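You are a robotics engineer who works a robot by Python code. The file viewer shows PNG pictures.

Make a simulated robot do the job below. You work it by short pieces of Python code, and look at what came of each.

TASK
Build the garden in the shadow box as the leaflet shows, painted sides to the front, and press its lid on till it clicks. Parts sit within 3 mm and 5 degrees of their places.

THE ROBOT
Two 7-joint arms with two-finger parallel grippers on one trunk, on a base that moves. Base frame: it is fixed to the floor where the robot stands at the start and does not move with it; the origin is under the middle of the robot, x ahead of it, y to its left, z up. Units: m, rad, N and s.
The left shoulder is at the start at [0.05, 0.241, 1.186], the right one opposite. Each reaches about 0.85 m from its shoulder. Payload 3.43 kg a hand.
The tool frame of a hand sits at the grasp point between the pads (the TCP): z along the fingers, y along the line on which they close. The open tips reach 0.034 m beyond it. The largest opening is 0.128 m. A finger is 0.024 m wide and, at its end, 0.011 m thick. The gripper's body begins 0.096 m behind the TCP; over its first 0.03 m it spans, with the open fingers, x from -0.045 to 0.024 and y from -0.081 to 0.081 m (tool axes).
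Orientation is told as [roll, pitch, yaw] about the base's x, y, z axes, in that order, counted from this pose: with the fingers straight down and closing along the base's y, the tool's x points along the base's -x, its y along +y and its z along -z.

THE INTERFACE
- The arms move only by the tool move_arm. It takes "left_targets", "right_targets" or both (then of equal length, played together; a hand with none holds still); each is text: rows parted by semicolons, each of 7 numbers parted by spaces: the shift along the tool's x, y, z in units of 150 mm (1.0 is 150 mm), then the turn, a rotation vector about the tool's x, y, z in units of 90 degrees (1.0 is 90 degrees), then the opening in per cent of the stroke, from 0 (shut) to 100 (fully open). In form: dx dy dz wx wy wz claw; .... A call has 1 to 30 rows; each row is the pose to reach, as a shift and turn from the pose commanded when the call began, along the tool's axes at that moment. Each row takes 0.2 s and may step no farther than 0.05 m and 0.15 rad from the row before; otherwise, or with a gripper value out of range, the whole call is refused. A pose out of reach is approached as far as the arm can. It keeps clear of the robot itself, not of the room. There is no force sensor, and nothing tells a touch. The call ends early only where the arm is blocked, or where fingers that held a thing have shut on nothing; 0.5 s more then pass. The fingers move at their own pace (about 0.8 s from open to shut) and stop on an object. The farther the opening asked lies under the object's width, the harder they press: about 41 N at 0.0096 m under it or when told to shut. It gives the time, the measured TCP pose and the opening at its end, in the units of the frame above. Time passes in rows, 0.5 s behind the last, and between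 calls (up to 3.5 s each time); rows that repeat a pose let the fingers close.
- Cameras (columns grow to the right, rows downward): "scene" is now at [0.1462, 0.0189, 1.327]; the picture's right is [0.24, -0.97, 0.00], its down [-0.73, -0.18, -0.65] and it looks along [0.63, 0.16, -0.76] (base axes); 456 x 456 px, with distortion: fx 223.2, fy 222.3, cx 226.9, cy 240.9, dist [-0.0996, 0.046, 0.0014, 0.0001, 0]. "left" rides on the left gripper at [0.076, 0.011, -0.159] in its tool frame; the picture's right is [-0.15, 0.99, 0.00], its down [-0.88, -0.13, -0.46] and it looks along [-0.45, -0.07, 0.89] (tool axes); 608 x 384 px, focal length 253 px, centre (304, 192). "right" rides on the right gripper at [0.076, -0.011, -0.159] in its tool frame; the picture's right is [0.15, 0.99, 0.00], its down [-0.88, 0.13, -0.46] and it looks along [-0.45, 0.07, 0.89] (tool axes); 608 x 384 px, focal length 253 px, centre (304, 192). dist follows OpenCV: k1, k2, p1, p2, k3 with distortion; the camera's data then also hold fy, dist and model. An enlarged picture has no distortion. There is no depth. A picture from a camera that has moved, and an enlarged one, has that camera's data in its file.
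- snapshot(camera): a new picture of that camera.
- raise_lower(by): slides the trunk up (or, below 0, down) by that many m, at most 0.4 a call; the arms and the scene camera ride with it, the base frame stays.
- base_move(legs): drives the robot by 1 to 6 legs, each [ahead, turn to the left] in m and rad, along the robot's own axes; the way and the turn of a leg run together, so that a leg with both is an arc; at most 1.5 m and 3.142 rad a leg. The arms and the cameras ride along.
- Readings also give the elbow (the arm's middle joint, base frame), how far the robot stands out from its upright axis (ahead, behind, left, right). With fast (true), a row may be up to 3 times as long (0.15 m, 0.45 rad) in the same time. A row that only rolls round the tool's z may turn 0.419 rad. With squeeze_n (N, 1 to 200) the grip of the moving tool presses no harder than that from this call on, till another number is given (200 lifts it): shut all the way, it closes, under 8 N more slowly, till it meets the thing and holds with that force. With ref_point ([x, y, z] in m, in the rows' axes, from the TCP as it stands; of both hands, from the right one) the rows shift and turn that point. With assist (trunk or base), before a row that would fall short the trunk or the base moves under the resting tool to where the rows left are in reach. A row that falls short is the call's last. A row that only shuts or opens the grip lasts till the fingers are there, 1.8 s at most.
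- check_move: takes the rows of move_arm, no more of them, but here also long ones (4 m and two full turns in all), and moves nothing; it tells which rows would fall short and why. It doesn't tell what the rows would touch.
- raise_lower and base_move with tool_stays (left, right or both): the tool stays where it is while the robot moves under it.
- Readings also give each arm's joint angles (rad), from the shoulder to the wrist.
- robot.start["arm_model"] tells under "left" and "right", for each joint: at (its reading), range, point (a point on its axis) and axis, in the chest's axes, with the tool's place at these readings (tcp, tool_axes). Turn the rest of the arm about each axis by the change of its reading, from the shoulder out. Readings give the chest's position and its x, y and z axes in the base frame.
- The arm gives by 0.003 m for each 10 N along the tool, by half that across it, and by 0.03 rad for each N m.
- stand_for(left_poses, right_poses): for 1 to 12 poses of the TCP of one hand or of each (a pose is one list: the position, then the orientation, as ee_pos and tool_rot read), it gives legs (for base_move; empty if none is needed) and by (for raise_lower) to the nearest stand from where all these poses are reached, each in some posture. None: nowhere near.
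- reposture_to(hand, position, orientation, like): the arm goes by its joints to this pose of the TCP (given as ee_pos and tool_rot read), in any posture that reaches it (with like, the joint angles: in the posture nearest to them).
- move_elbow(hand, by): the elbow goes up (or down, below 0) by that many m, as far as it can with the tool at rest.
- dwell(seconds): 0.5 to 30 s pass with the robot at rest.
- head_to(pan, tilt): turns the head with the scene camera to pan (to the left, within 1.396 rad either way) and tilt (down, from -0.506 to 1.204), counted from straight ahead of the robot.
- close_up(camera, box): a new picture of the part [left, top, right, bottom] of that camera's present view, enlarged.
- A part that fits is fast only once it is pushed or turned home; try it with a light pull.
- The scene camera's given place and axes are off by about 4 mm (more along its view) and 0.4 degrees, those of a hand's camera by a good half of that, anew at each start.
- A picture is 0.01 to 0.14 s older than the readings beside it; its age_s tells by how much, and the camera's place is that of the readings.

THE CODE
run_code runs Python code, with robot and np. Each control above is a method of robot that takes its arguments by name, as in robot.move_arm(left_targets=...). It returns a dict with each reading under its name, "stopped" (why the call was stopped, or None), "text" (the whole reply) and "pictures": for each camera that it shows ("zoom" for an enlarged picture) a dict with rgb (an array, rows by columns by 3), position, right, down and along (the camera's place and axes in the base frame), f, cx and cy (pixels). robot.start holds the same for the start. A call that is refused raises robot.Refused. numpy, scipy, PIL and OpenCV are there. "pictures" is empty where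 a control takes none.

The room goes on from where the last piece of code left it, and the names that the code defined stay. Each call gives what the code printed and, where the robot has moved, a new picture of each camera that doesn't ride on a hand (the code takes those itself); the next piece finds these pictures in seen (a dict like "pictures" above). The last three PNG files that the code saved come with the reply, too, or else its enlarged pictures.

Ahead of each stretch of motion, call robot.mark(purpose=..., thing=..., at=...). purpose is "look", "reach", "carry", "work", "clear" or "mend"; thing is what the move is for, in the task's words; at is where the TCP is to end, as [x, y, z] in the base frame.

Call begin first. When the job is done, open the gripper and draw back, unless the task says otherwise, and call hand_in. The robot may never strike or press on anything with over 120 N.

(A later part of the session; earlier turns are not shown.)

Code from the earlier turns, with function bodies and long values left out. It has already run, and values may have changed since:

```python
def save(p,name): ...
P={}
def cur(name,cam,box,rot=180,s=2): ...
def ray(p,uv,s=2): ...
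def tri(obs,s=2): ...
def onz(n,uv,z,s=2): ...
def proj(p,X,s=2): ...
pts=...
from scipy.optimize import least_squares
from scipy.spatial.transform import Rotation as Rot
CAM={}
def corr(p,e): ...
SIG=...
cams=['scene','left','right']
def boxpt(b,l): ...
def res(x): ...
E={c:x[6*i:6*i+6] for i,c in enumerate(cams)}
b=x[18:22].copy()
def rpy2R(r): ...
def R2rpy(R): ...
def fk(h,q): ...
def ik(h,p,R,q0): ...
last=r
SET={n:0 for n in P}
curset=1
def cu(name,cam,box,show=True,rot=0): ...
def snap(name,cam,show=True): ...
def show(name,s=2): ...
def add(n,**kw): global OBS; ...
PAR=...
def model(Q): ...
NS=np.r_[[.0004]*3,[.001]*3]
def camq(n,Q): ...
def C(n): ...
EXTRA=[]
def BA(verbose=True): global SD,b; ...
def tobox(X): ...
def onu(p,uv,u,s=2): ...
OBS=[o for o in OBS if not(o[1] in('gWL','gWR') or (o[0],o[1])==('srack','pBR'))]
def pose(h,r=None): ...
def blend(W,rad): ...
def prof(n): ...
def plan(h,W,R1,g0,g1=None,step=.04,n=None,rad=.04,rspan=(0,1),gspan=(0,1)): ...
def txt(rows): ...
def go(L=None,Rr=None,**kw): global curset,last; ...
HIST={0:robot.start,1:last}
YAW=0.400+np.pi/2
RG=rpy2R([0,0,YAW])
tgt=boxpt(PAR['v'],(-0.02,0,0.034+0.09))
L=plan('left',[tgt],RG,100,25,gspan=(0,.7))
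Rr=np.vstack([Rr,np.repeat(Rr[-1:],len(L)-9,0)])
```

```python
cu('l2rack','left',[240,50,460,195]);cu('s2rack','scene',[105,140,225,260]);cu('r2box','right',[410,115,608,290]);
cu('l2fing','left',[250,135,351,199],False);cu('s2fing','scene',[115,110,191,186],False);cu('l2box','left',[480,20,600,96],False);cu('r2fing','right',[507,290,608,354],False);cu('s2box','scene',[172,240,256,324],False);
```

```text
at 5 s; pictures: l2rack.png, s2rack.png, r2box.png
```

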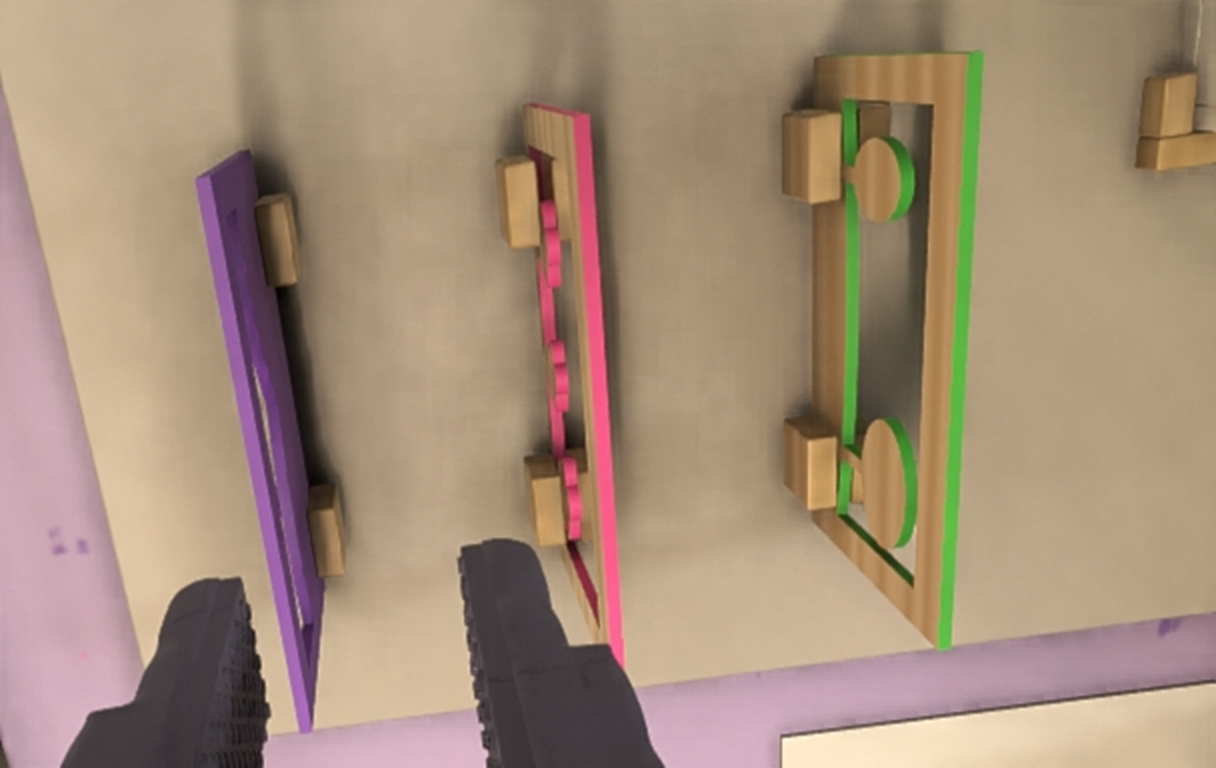

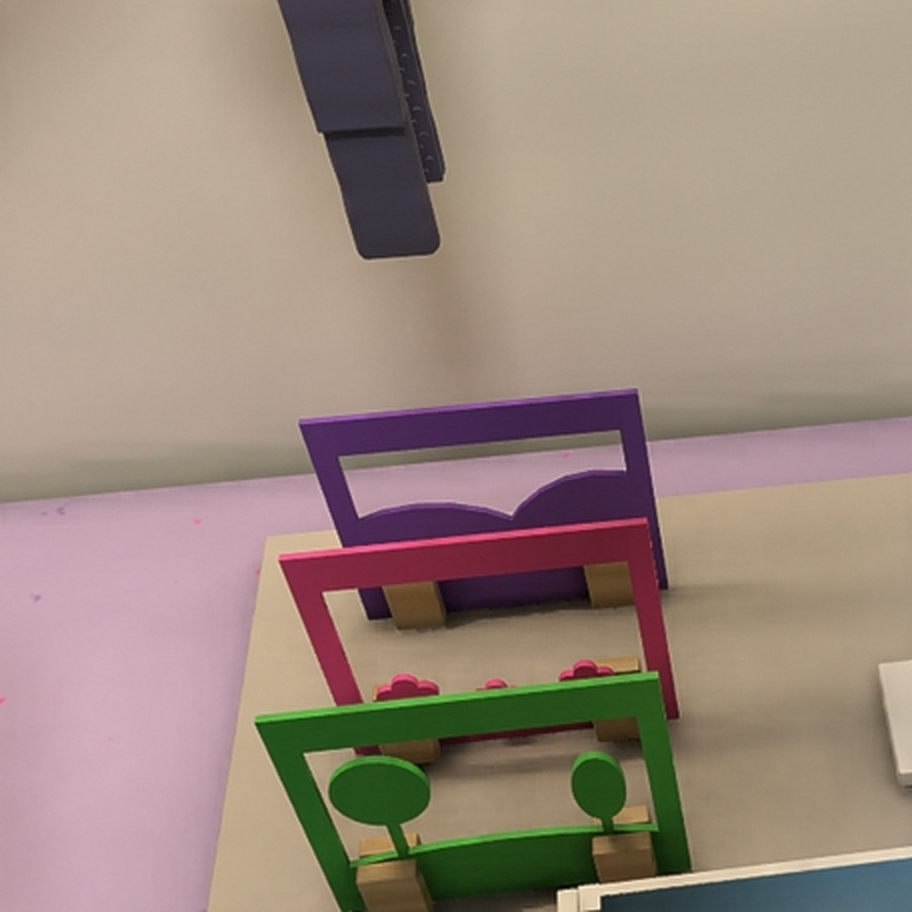

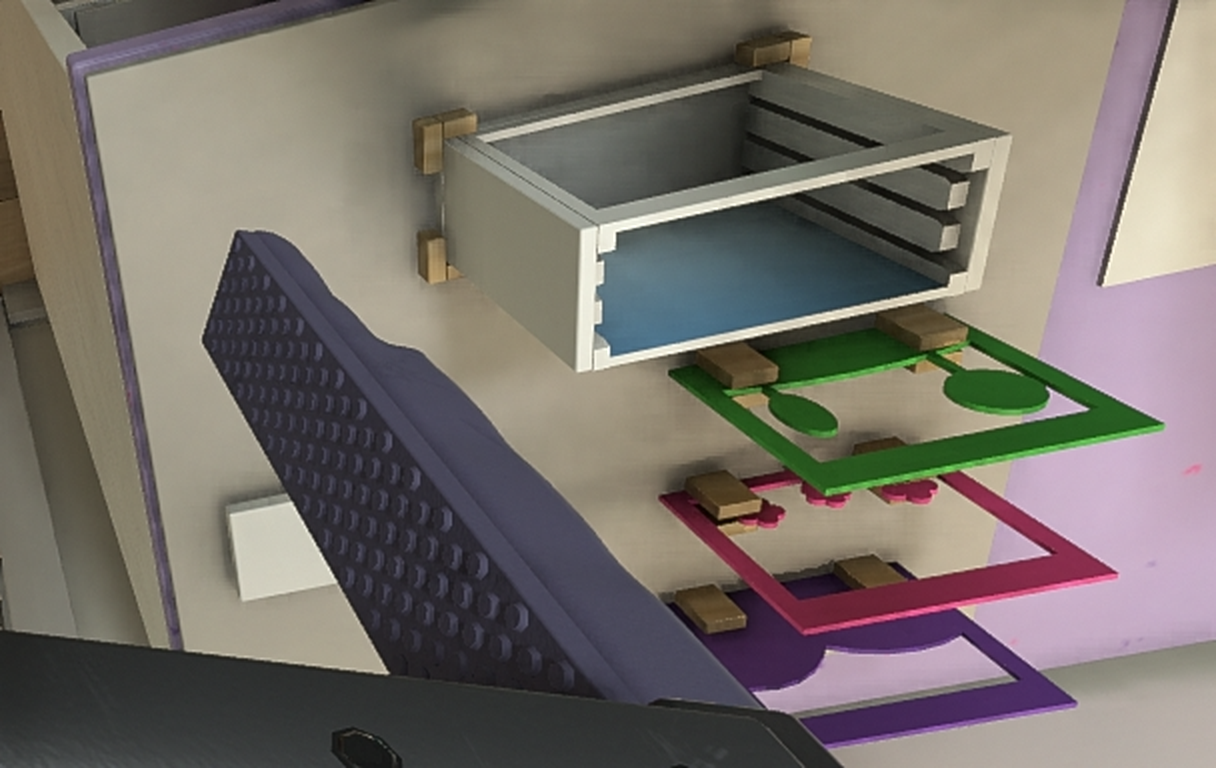

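```python
for n in ['l2fing','s2fing','l2box']: show(n)
p,R=pose('left')
for n in ['l2fing','s2fing']:
    print(n,[(l,proj(C(n),p+R@np.array(l)).round(0)) for l in [(0.008,.016,.034),(-.008,.016,.034),(.008,-.016,.034),(-.008,-.016,.034)]])
M=model(PAR)
for n in ['l2rack','s2rack','r2box','l2box']:
    print(n,{k:tuple(int(v) for v in proj(C(n),X).round(0)) for k,X in M.items() if (0<proj(C(n),X)).all() and (proj(C(n),X)<[1216,912]).all()})
```

```text
l2fing [((0.008, 0.016, 0.034), array([856., 219.])), ((-0.008, 0.016, 0.034), array([881., 436.])), ((0.008, -0.016, 0.034), array([391., 283.])), ((-0.008, -0.016, 0.034), array([432., 496.]))]
s2fing [((0.008, 0.016, 0.034), array([555., 726.])), ((-0.008, 0.016, 0.034), array([475., 732.])), ((0.008, -0.016, 0.034), array([561., 645.])), ((-0.008, -0.016, 0.034), array([485., 651.]))]
l2rack {'gTL': (947, 637), 'gTR': (980, 40), 'gBL': (816, 510), 'gBR': (819, 46), 'gWL': (923, 576), 'gWR': (945, 92), 'pTL': (622, 681), 'pTR': (584, 105), 'pBL': (564, 545), 'pBR': (527, 95), 'pWL': (608, 619), 'pWR': (576, 152), 'vTL': (310, 722), 'vTR': (204, 166), 'vBL': (321, 579), 'vBR': (243, 140), 'vWL': (305, 660), 'vWR': (221, 208)}
s2rack {'BL': (557, 891), 'BR': (1048, 831), 'iBL': (599, 897), 'iBR': (1010, 847), 'gTL': (254, 724), 'gTR': (658, 680), 'gBL': (341, 912), 'gBR': (691, 869), 'gWL': (300, 754), 'gWR': (635, 717), 'pTL': (278, 561), 'pTR': (647, 525), 'pBL': (356, 754), 'pBR': (679, 718), 'pWL': (320, 593), 'pWR': (626, 562), 'vTL': (299, 425), 'vTR': (638, 393), 'vBL': (368, 620), 'vBR': (668, 588), 'vWL': (336, 457), 'vWR': (619, 430), 'lFL': (898, 773), 'lBL': (877, 664), 'lBR': (1212, 627)}
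r2box {'FL': (1019, 136), 'FR': (586, 231), 'BL': (985, 291), 'BR': (581, 374), 'winTL': (951, 134), 'winTR': (600, 211), 'winBL': (767, 71), 'winBR': (480, 137), 'iFL': (979, 155), 'iFR': (621, 234), 'iBL': (952, 289), 'iBR': (614, 359), 'gTL': (1167, 426), 'gTR': (827, 491), 'gBL': (946, 315), 'gBR': (669, 372), 'gWL': (1100, 411), 'gWR': (822, 464), 'pTL': (1119, 575), 'pTR': (805, 631), 'pBL': (920, 447), 'pBR': (659, 497), 'pWL': (1059, 556), 'pWR': (800, 603), 'vTL': (1078, 704), 'vTR': (785, 754), 'vBL': (896, 563), 'vBR': (651, 609), 'vWL': (1023, 682), 'vWR': (781, 724), 'lFL': (514, 459), 'lFR': (232, 516), 'lBL': (513, 551), 'lBR': (244, 602)}
l2box {'FL': (1011, 475), 'BL': (384, 571), 'winTL': (933, 347), 'winBL': (294, 365), 'iFL': (1010, 348), 'iBL': (454, 435)}
at 5 s; pictures: l2fing.png, s2fing.png, l2box.png
```

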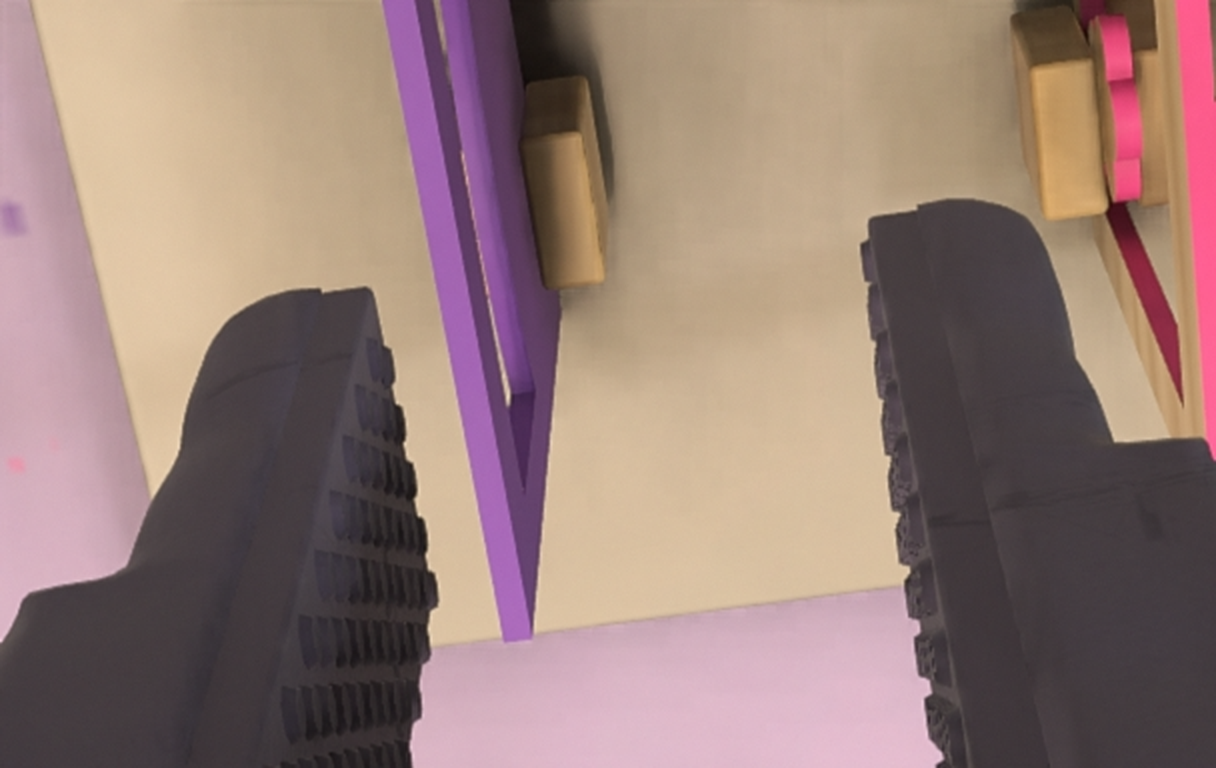

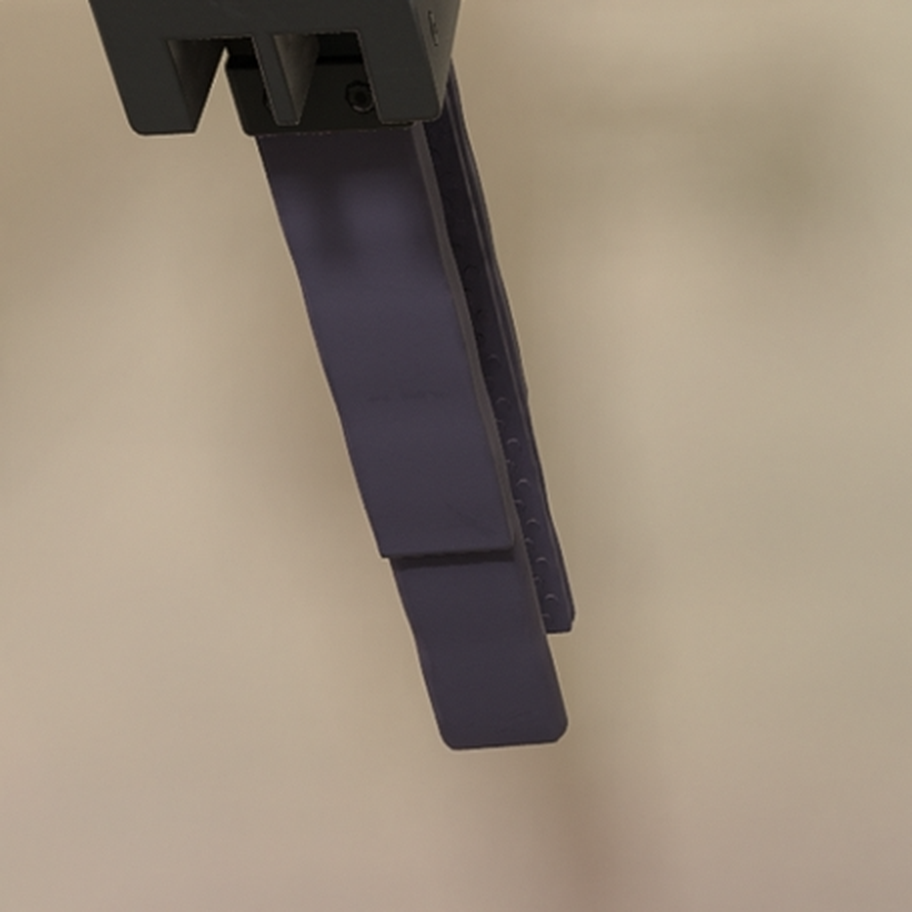

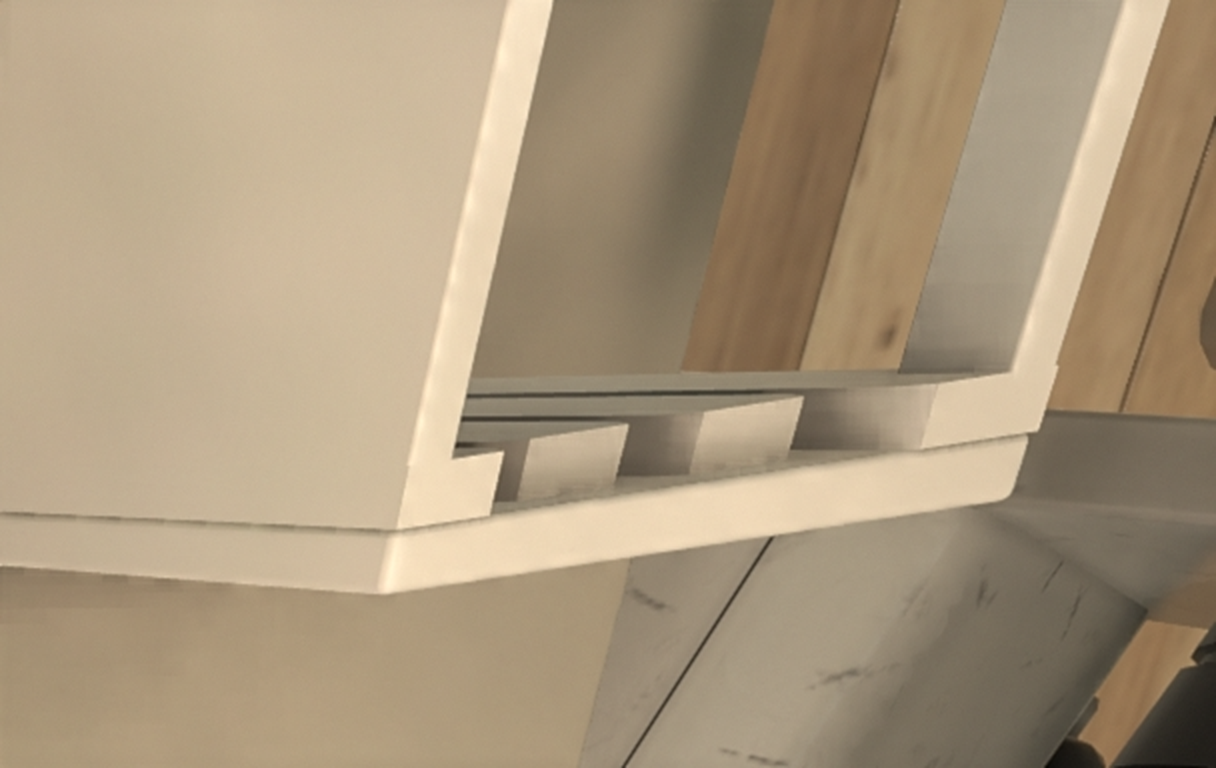

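```python
add('l2rack',gTL=(951,648),gTR=(984,51),pTR=(589,114),vTL=(314,731),vTR=(210,176),vBR=(249,150),vBL=(326,588))
add('l2box',FL=(1010,499),BL=(386,594),iFL=(1011,374),iBL=(452,459))
add('s2rack',gTL=(256,724),gTR=(658,680),pTL=(279,561),pTR=(648,524),vTL=(299,424),vTR=(638,393),vBL=(368,620),vBR=(669,588),pBR=(680,717))
add('r2box',FL=(1013,133),FR=(582,229),BL=(980,289),BR=(577,372),winBL=(762,70),winBR=(476,136),winTR=(596,209),iFL=(974,154),iFR=(616,232),iBR=(610,357),gTL=(1165,425),gTR=(825,490),gBR=(667,371),pTL=(1118,573),pTR=(803,630),pBR=(658,496),vTL=(1078,703))
PAR['tip']=np.array([.009,.0008,.034])
_model=model
TIPS=[2]
def model(Q):
    M=_model(Q);a,d,z=Q['tip']
    for s in TIPS:
        p,R=pose('left',HIST[s]);g=HIST[s]['left_finger_gap']/2+d
        M['tp%d'%s]=p+R@[a,g,z];M['tm%d'%s]=p+R@[a,-g,z]
    return M
def tipres(Q):
    M=model(Q);c=corr(P['l2fing'],Q['Eleft'])
    return np.r_[(proj(c,M['tp2'])-(869,216))/3,(proj(c,M['tm2'])-(372,287))/3,(proj(camq('s2fing',Q),M['tm2'])-(569,631))/3,(Q['tip']-[.009,.0008,.034])/[.002,.001,.0007]]
EXTRA=[tipres]
BA()
for c in ['g','p','v','lid']: print(c,tobox(PAR[c][:3]))
p,R=pose('left');print(proj(C('s2fing'),p+R@[0,.022,.0335]))
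print('thick',tobox(onz(C('l2rack'),(195,179),PAR['v'][2]))-tobox(onz(C('l2rack'),(210,176),PAR['v'][2])))
sl={'L0':[('s1box',(122,399)),('r1box',(980,311)),('l1box',(738,272)),('l2box',(937,384))],
'L1a':[('s1box',(124,381)),('r1box',(975,337)),('l1box',(759,291)),('l2box',(803,396))],
'L1b':[('s1box',(123,338)),('r1box',(978,392)),('l1box',(789,333)),('l2box',(704,411))],
'L2a':[('s1box',(122,307)),('r1box',(984,429)),('l1box',(806,360)),('l2box',(628,423))],
'L2b':[('s1box',(121,265)),('r1box',(987,482)),('l1box',(834,401)),('l2box',(530,438))],
'L3':[('s1box',(116,216)),('r1box',(1004,530)),('l1box',(847,437)),('l2box',(504,451))],
'L0w':[('s1box',(89,403)),('r1box',(1015,303)),('l2box',(920,449))],
'L3w':[('s1box',(84,220)),('r1box',(1037,523)),('l2box',(491,515))],
'R0':[('s1box',(765,311)),('r1box',(282,479))],
'R1a':[('s1box',(757,296)),('r1box',(288,502))],
'R1b':[('s1box',(747,256)),('r1box',(297,554))],
'R2a':[('s1box',(739,226)),('r1box',(305,589))],
'R2b':[('s1box',(730,187)),('r1box',(315,638))],
'R3':[('s1box',(723,139)),('r1box',(328,687))],
'R0w':[('s1box',(798,308)),('r1box',(250,486))],
'R3w':[('s1box',(753,136)),('r1box',(297,694))],
'floorBR':[('l1box',(513,543)),('rbox',(317,400)),('sbox',(650,521))]}
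for k,o in sl.items():
    X,e=tri([(C(n),uv) for n,uv in o]);z=0 if k[1] in '03' else -.005
    print(k,(tobox(X)*1000).round(1),e.round(1),[(tobox(onz(C(n),uv,b[2]+z))*1000).round(1)[:2] for n,uv in o[:2]])
```

```text
cost 80.15364424255658 413
box [0.5431 0.1014 0.9655 0.3987] +- [0.5 0.5 1.  1.5]
dim [0.136  0.0573 0.1137 0.0119 0.0995 0.1133 0.0498] +- [0.2 0.1 0.2 0.2 0.3 0.2 0.1]
pan [0.1238 0.0997 0.1053 0.0159] +- [0.2 0.3 0.2 0.2]
g [ 0.6134  0.2394  0.9513  0.4    -0.0066] +- [0.4 0.4 1.  2.  2.5]
p [ 0.6827  0.2686  0.9513  0.3995 -0.0067] +- [0.4 0.5 1.  2.3 3.1]
v [ 0.7517  0.2977  0.9516  0.4031 -0.004 ] +- [0.5 0.5 1.  2.1 2.6]
lid [0.742  0.0665 0.8653 0.4009 0.136  0.0571] +- [0.6 0.7 1.1 1.9 0.3 0.2]
Escene [ 0.0005  0.0084  0.0004 -0.002   0.0037 -0.002 ] +- [0.7 1.  1.1 1.3 1.3 1.3]
Eleft [ 0.0003 -0.0004 -0.0012  0.0016 -0.0007 -0.0029] +- [0.3 0.6 1.  1.1 1.1 1.4]
Eright [ 0.0004 -0.0005  0.0011  0.0028  0.0026 -0.0036] +- [0.8 0.9 1.1 1.2 1.1 1.5]
Nscene0 [-0.0001  0.     -0.     -0.0001  0.0003 -0.0004] +- [0.3 0.3 0.3 0.7 0.7 0.7]
Nright0 [ 0.0003 -0.0001 -0.0003  0.0002  0.0011 -0.0003] +- [0.4 0.4 0.4 0.8 0.9 0.8]
Nleft0 [ 0.      0.0002 -0.0003 -0.0006  0.      0.0002] +- [0.4 0.4 0.4 0.8 0.8 0.9]
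Nscene1 [ 0.0001  0.0001  0.0001  0.0002 -0.0002  0.0003] +- [0.3 0.3 0.3 0.7 0.7 0.7]
Nleft1 [ 0.0001 -0.      0.0001 -0.      0.0004  0.0003] +- [0.3 0.4 0.3 0.8 0.8 0.8]
Nright1 [-0.0007 -0.0001  0.0004 -0.0003 -0.0011 -0.0005] +- [0.4 0.3 0.4 0.7 0.8 0.8]
tip [0.0098 0.001  0.0338] +- [0.5 0.2 0.7]
Nleft2 [ 0.0001 -0.0003  0.0002  0.001  -0.0001 -0.0007] +- [0.4 0.4 0.4 1.  0.9 0.8]
Nscene2 [-0.0001 -0.     -0.     -0.0002 -0.0001  0.0001] +- [0.4 0.4 0.4 0.7 0.7 0.9]
Nright2 [ 0.0003  0.0002 -0.      0.0003  0.0001  0.0006] +- [0.4 0.4 0.4 0.8 0.8 0.8]
g [ 0.1184  0.0998 -0.0142]
p [ 0.1935  0.0998 -0.0142]
v [ 0.2684  0.0999 -0.0138]
lid [ 0.1698 -0.1094 -0.1001]
[513.537 733.529]
thick [0.0031 0.0001 0.    ]
L0 [-18.1  56.7   0. ] [0.4 0.1 0.4 0.2] [array([-18.6,  56.7]), array([-18. ,  56.7])]
L1a [-11.6  56.8  -5.7] [0.2 0.3 0.2 0.3] [array([-11.8,  56.9]), array([-12. ,  56.9])]
L1b [-2.1 56.8 -5.8] [0.2 0.1 0.4 0.3] [array([-2.8, 56.8]), array([-2.5, 56.5])]
L2a [ 4.4 56.8 -5.9] [0.1 0.3 0.  0.3] [array([ 3.8, 56.8]), array([ 4.1, 56.9])]
L2b [13.9 56.8 -5.8] [0.2 0.  0.4 0.3] [array([13. , 56.7]), array([13.5, 56.5])]
L3 [20.4 56.7  0.2] [0.1 0.3 0.2 0.2] [array([20.5, 56.7]), array([20.4, 57.1])]
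L0w [-18.3  62.2   0.3] [0.3 0.3 0.1] [array([-18.5,  62.3]), array([-17.9,  62.2])]
L3w [20.4 62.3  0.2] [0.1 0.1 0.2] [array([20.5, 62.5]), array([20.5, 62.5])]
R0 [-17.2 -56.9  -1.4] [0. 0.] [array([-18.1, -56.6]), array([-17.7, -56.9])]
R1a [-11.8 -56.7  -4.5] [0. 0.] [array([-11.5, -56.8]), array([-11.7, -56.7])]
R1b [ -1.5 -57.   -6.8] [0. 0.] [array([ -2.6, -56.7]), array([ -2.2, -57.1])]
R2a [  5.  -56.9  -6.3] [0.2 0.2] [array([  4.2, -56.5]), array([  4.3, -57. ])]
R2b [ 14.4 -57.   -6.9] [0.1 0.1] [array([ 13.2, -56.6]), array([ 13.5, -57.2])]
R3 [ 21.1 -56.8  -0.6] [0.2 0.2] [array([ 20.8, -56.5]), array([ 20.7, -56.9])]
R0w [-17.8 -62.5  -0.6] [0.2 0.2] [array([-18.3, -62.5]), array([-17.8, -62.3])]
R3w [ 20.8 -62.3  -0.2] [0. 0.] [array([ 20.6, -62.3]), array([ 20.7, -62.3])]
floorBR [  24.5  -56.7 -104.6] [0.2 0.3 0.3] [array([  5.2, -15.5]), array([-42.9, -45.5])]
at 5 s; pictures: none, as the robot has not moved
```

```python
tgt=boxpt(PAR['v'],(0.0016,0,0.034-0.008))
L=plan('left',[tgt+[0,0,.04],tgt],rpy2R([0,0,0.401+np.pi/2]),25,18,step=.025,rad=.025)
robot.mark(purpose='reach',thing='purple hills panel',at=[float(v) for v in tgt])
go(L);print(tgt,tobox(tgt)*1000)
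def boxof(cam,Xs,m=8):
    p=robot.snapshot(camera=cam)['pictures'][cam];q=corr(p,PAR['E'+cam]);uv=proj(q,np.array(Xs),1)
    H,W=p['rgb'].shape[:2]
    lo=uv.min(0)-m;hi=uv.max(0)+m
    return [max(0,lo[0]),max(0,lo[1]),min(W,hi[0]),min(H,hi[1])]
cu('l3','left',[215,70,415,235]);cu('s3','scene',[128,164,204,240]);
M=model(PAR)
for n in ['l3','s3']: print(n,{k:proj(C(n),M[k]).round(0) for k in ['vTL','vTR','vBR','pTL','pTR']})
```

```text
stopped None t 6.8 set 3
  left_ee_pos [0.7533, 0.2986, 0.9787]
  left_tool_rot [0.005, 0.004, 1.98]
  left_finger_gap 0.0221
  left_elbow [0.4774, 0.4055, 1.2622]
  left_joint angles [1.895, 0.606, -2.103, 1.133, -1.173, 1.388, -0.745]
  chest position [0.1719, -0.0002, 1.1864]
  in box frame [270.2386 100.0941  13.2484]
[0.7531 0.2983 0.9776] [269.9811  99.8933  12.1642]
l3 {'vTL': array([614., 768.]), 'vTR': array([517.,  92.]), 'vBR': array([527.,  54.]), 'pTL': array([1001.,  724.]), 'pTR': array([1030.,   17.])}
s3 {'vTL': array([181., 374.]), 'vTR': array([720., 323.]), 'vBR': array([769., 633.]), 'pTL': array([149., 590.]), 'pTR': array([735., 532.])}
at 7 s; pictures: scene, l3.png, s3.png
```

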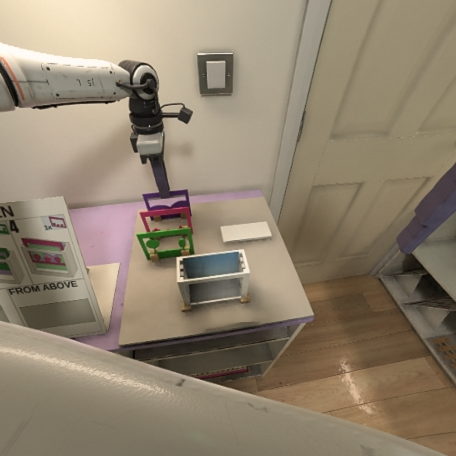

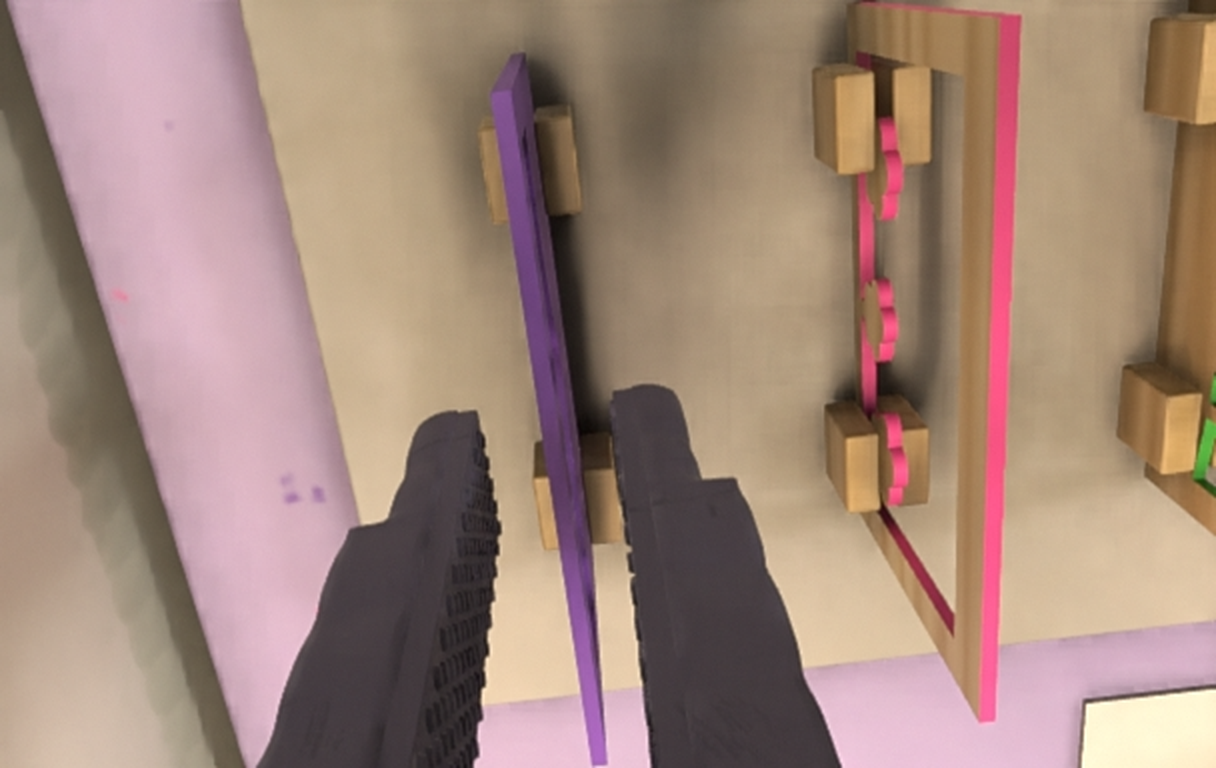

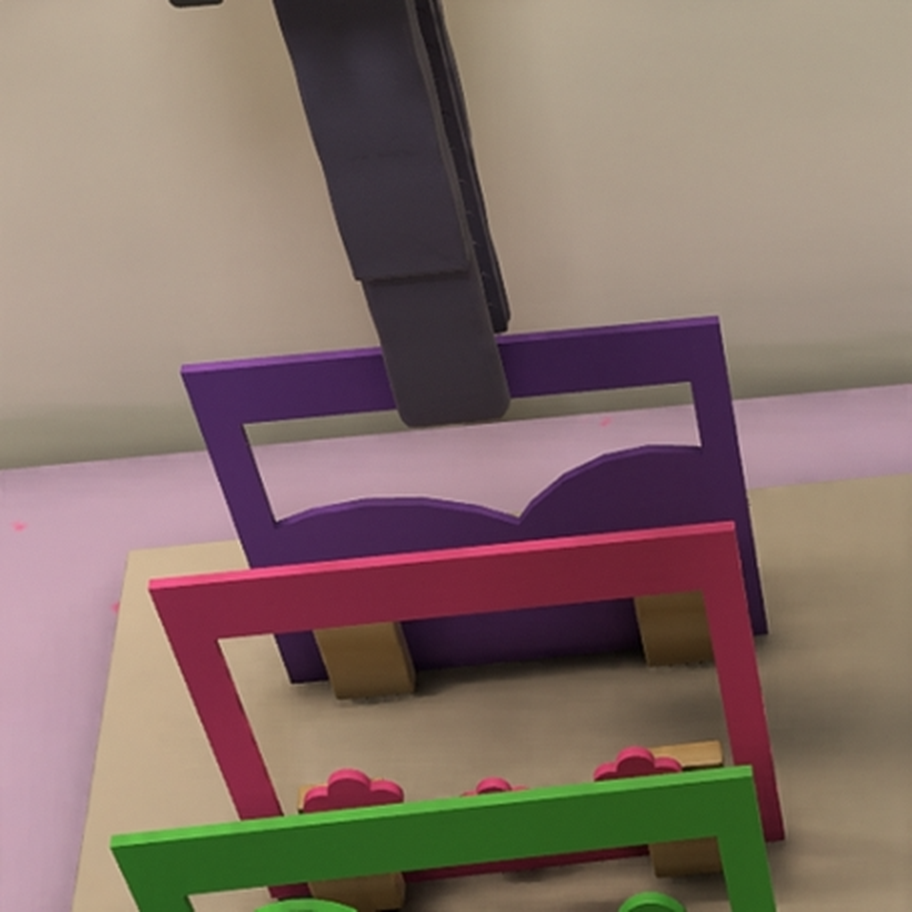

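```python
add('l3',vTL=(607,765),vTR=(511,89),vBR=(525,53),pTL=(995,720),pTR=(1022,15))
add('s3',vTL=(181,373),vTR=(720,323),vBR=(769,633),vBL=(290,684),pTL=(149,589),pTR=(735,531),pBR=(786,840),gTL=(110,849),gTR=(753,778))
NS=np.r_[[.0005]*3,[.002]*3]
BA()
def camtool(n,h='left'):
    p,R=pose(h,HIST[SET[n]]);q=P[n];Rc=np.stack([q['right'],q['down'],q['along']],1)
    return R.T@(q['position']-p),R.T@Rc
for n in ['l0','l1','l2','l3']: 
    t,Rc=camtool(n);print(n,t,Rot.from_matrix(Rc).as_rotvec())
TC=np.mean([camtool(n)[0] for n in ['l0','l1','l2','l3']],0);RC=Rot.from_matrix([camtool(n)[1] for n in ['l0','l1','l2','l3']]).mean().as_matrix()
def truepose(q):
    e=PAR['Eleft'];Rm=RC@Rot.from_rotvec(e[3:]).as_matrix();tm=TC+RC@e[:3]
    R=np.stack([q['right'],q['down'],q['along']],1)@Rm.T;return q['position']-R@tm,R
for n in ['l0','l1','l2','l3']:
    p,R=truepose(C(n));print(n,p,R2rpy(R),HIST[SET[n]]['left_ee_pos'],HIST[SET[n]]['left_tool_rot'])
```

```text
cost 78.91371609952475 453
box [0.5433 0.1013 0.965  0.3978] +- [0.5 0.5 1.  1.7]
dim [0.1361 0.0573 0.1138 0.0119 0.0996 0.1134 0.0499] +- [0.2 0.1 0.2 0.2 0.3 0.2 0.1]
pan [0.1239 0.0997 0.1054 0.0159] +- [0.2 0.3 0.2 0.2]
g [ 0.6138  0.2393  0.9508  0.3991 -0.0064] +- [0.4 0.5 1.  2.1 2.4]
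p [ 0.6832  0.2685  0.9508  0.3984 -0.0055] +- [0.4 0.5 1.  2.2 2.9]
v [ 0.7524  0.2977  0.9511  0.4016 -0.0027] +- [0.5 0.6 1.  2.  2.3]
lid [0.7424 0.0662 0.8648 0.4001 0.1361 0.0572] +- [0.6 0.7 1.1 2.  0.3 0.2]
Escene [ 0.0004  0.0086  0.0005 -0.0018  0.0043 -0.0015] +- [0.8 1.  1.1 1.5 1.6 1.7]
Eleft [ 0.0004 -0.0002 -0.0014  0.0023 -0.0011 -0.0024] +- [0.3 0.6 1.  1.4 1.4 1.7]
Eright [ 0.0001 -0.0006  0.0012  0.0027  0.0023 -0.0027] +- [0.9 1.  1.2 1.5 1.5 1.8]
Nscene0 [-0.0001  0.     -0.0001 -0.0002  0.0003 -0.0004] +- [0.4 0.4 0.4 1.1 1.1 1.2]
Nright0 [ 0.0002 -0.0001 -0.0004  0.0003  0.0017 -0.0007] +- [0.5 0.5 0.4 1.3 1.4 1.3]
Nleft0 [ 0.0001  0.0001 -0.0004 -0.0011  0.0004  0.0006] +- [0.5 0.5 0.5 1.3 1.3 1.4]
Nscene1 [ 0.0003  0.0001  0.0001  0.0002 -0.0003  0.0004] +- [0.4 0.4 0.4 1.1 1.1 1.2]
Nleft1 [ 0.0001  0.      0.0002 -0.0006  0.0006  0.0007] +- [0.4 0.4 0.4 1.3 1.2 1.2]
Nright1 [-0.0006 -0.0001  0.0004 -0.0005 -0.0011 -0.0007] +- [0.5 0.4 0.4 1.3 1.3 1.3]
tip [0.0098 0.001  0.0338] +- [0.6 0.2 0.7]
Nleft2 [-0.0001 -0.0003  0.0003  0.002  -0.0009 -0.0011] +- [0.4 0.4 0.4 1.4 1.3 1.2]
Nscene2 [-0.0001 -0.0001 -0.     -0.0002  0.      0.0001] +- [0.5 0.5 0.5 1.2 1.2 1.5]
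Nright2 [ 0.0003  0.0002 -0.      0.0008  0.      0.0008] +- [0.5 0.4 0.5 1.4 1.3 1.3]
Nleft3 [ 0.0003  0.0002 -0.0002  0.0002  0.0006 -0.0008] +- [0.4 0.4 0.4 1.5 1.6 1.5]
Nscene3 [-0.0001  0.0001  0.0001  0.0001  0.0003 -0.0002] +- [0.4 0.4 0.4 1.2 1.2 1.3]
l0 [ 0.0766  0.0129 -0.1597] [-0.3485 -0.4079  1.6814]
l1 [ 0.0767  0.013  -0.1599] [-0.3488 -0.4074  1.6825]
l2 [ 0.0752  0.0114 -0.1613] [-0.3513 -0.4049  1.6814]
l3 [ 0.076   0.0102 -0.1592] [-0.3482 -0.4035  1.6822]
l0 [0.3078 0.2112 1.2377] [-0.0003 -0.0019 -0.0014] [0.3081, 0.2104, 1.2375] [0.001, 0.0, -0.001]
l1 [0.4825 0.2105 1.2373] [ 0.0008  0.0037 -0.0003] [0.4827, 0.2094, 1.2375] [0.001, 0.005, 0.001]
l2 [0.7321 0.2901 1.0786] [-0.0033 -0.0007  1.9685] [0.732, 0.2894, 1.0779] [-0.004, -0.002, 1.967]
l3 [0.7545 0.299  0.978 ] [0.0062 0.0063 1.9811] [0.7533, 0.2986, 0.9787] [0.005, 0.004, 1.98]
at 7 s; pictures: none, as the robot has not moved
```

```python
go(np.array([[0,0,0.001/.15,0,0,0,12],[0,0,0.001/.15,0,0,0,0]]),squeeze_n=25)
cu('l4','left',[215,70,415,235]);cu('s4','scene',[128,164,204,240]);print(camtool('l4')[0])
```

```text
stopped None t 7.9 set 4
  left_ee_pos [0.753, 0.299, 0.9776]
  left_tool_rot [0.005, 0.005, 1.976]
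  left_finger_gap 0.0018
  left_elbow [0.4749, 0.4059, 1.2635]
  left_joint angles [1.894, 0.606, -2.103, 1.133, -1.173, 1.386, -0.747]
  chest position [0.1718, -0.0002, 1.1864]
  in box frame [269.9067 101.0077  12.5706]
[ 0.0764  0.0106 -0.1586]
at 8 s; pictures: scene, l4.png, s4.png
```

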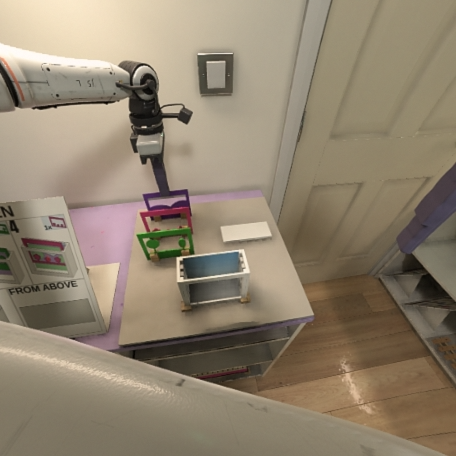

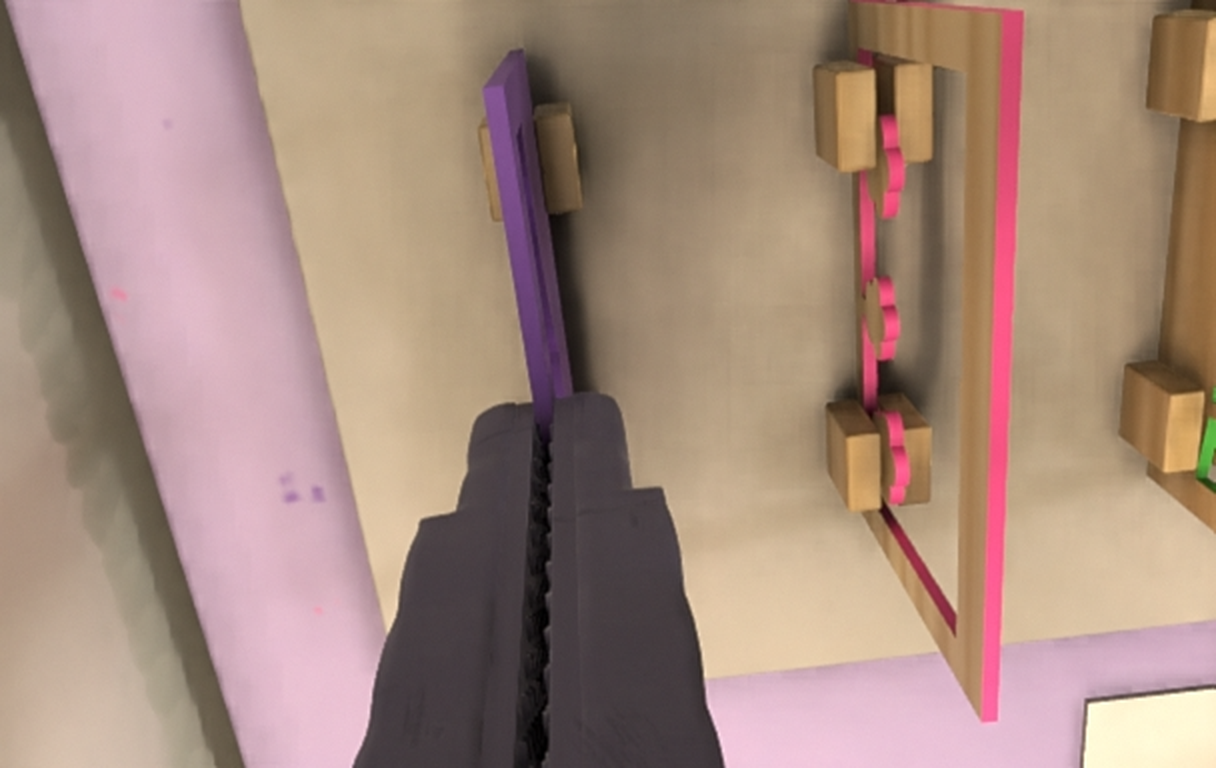

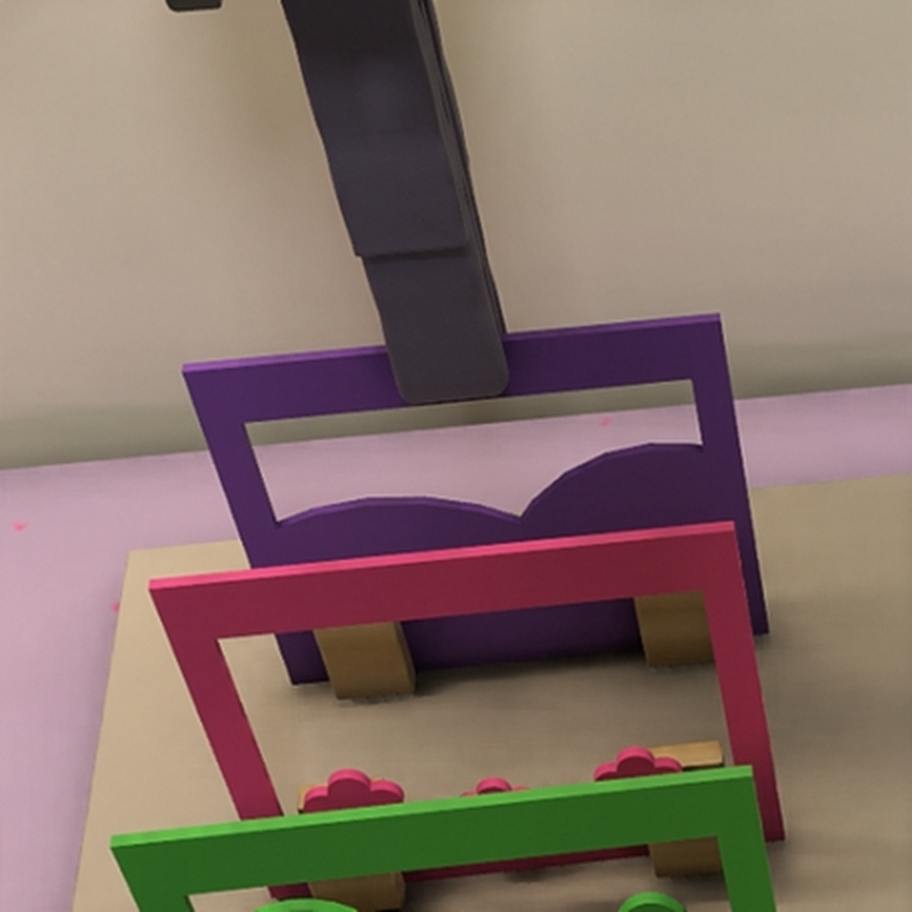

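```python
Rg=pose('left')[1]
U=np.array([np.cos(.399),np.sin(.399),0]);V=np.array([-np.sin(.399),np.cos(.399),0]);Z=np.array([0,0,1.])
Rt=Rot.from_rotvec(U*0.0066).as_matrix()@rpy2R([0,0,.399+np.pi/2])
p=pose('left')[0]
tgt=boxpt(b,(0.01715,0.0003,0.1263+0.009))
L=plan('left',[p+[0,0,.15],np.r_[tgt[:2],1.127],tgt],Rt,0,step=.035,rad=[.04,.025],rspan=(.3,.9))
print(len(L),robot.check_move(left_targets=txt(L))['text'])
robot.mark(purpose='carry',thing='purple hills panel',at=[float(v) for v in tgt])
go(L);print(tgt,tobox(tgt)*1000,R2rpy(Rt))
snap('l5f','left');snap('r5f','right');print(camtool('l5f')[0])
```

```text
14 every row is in reach
stopped None t 11.2 set 5
  left_ee_pos [0.5586, 0.1079, 1.0984]
  left_tool_rot [-0.004, -0.01, 1.969]
  left_finger_gap 0.0019
  left_elbow [0.4352, 0.3747, 1.3681]
  left_joint angles [2.307, 0.508, -1.95, 1.874, -0.963, 1.435, 0.023]
  chest position [0.1713, -0.0007, 1.1843]
  in box frame [ 16.6521   0.148  133.3706]
[0.559  0.1082 1.1003] [ 17.15   0.3  135.3 ] [-0.     -0.0066  1.9698]
[ 0.0763  0.0117 -0.1602]
at 11 s; pictures: scene, l5f.png, r5f.png
```

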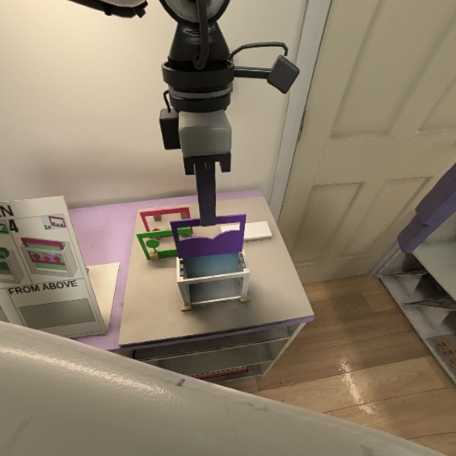

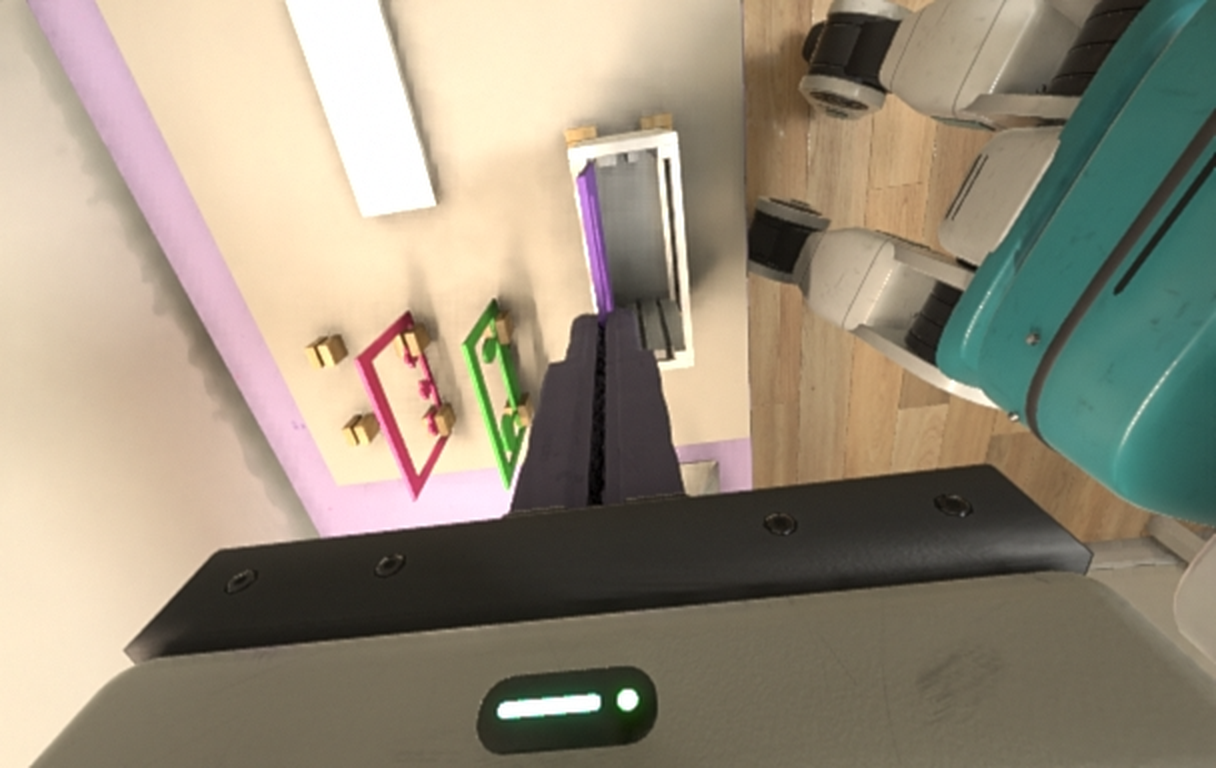

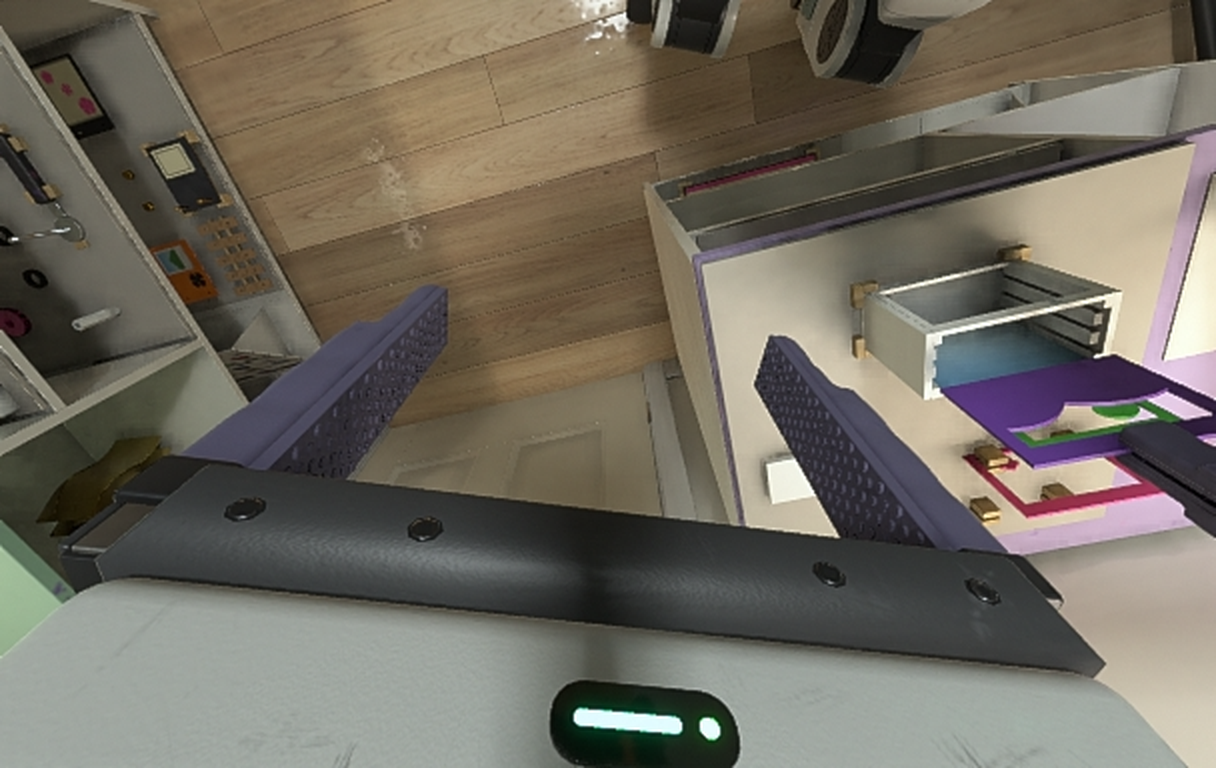

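```python
SB=[162,205,258,301];LB=[235,55,405,192];RB=[445,130,608,240]
cu('s5','scene',SB);cu('l5','left',LB);cu('r5','right',RB)
M=model(PAR)
for n in ['s5','l5','r5']: print(n,{k:proj(C(n),M[k]).round(0) for k in ['FL','FR','BL','BR','iFL','iFR']})
```

```text
s5 {'FL': array([147., 730.]), 'FR': array([835., 638.]), 'BL': array([144., 494.]), 'BR': array([776., 417.]), 'iFL': array([206., 705.]), 'iFR': array([775., 630.])}
l5 {'FL': array([760., 717.]), 'FR': array([711.,  61.]), 'BL': array([513., 749.]), 'BR': array([406., 110.]), 'iFL': array([741., 674.]), 'iFR': array([696., 130.])}
r5 {'FL': array([896., 110.]), 'FR': array([209., 261.]), 'BL': array([842., 356.]), 'BR': array([200., 488.]), 'iFL': array([833., 140.]), 'iFR': array([263., 264.])}
at 11 s; pictures: s5.png, l5.png, r5.png
```

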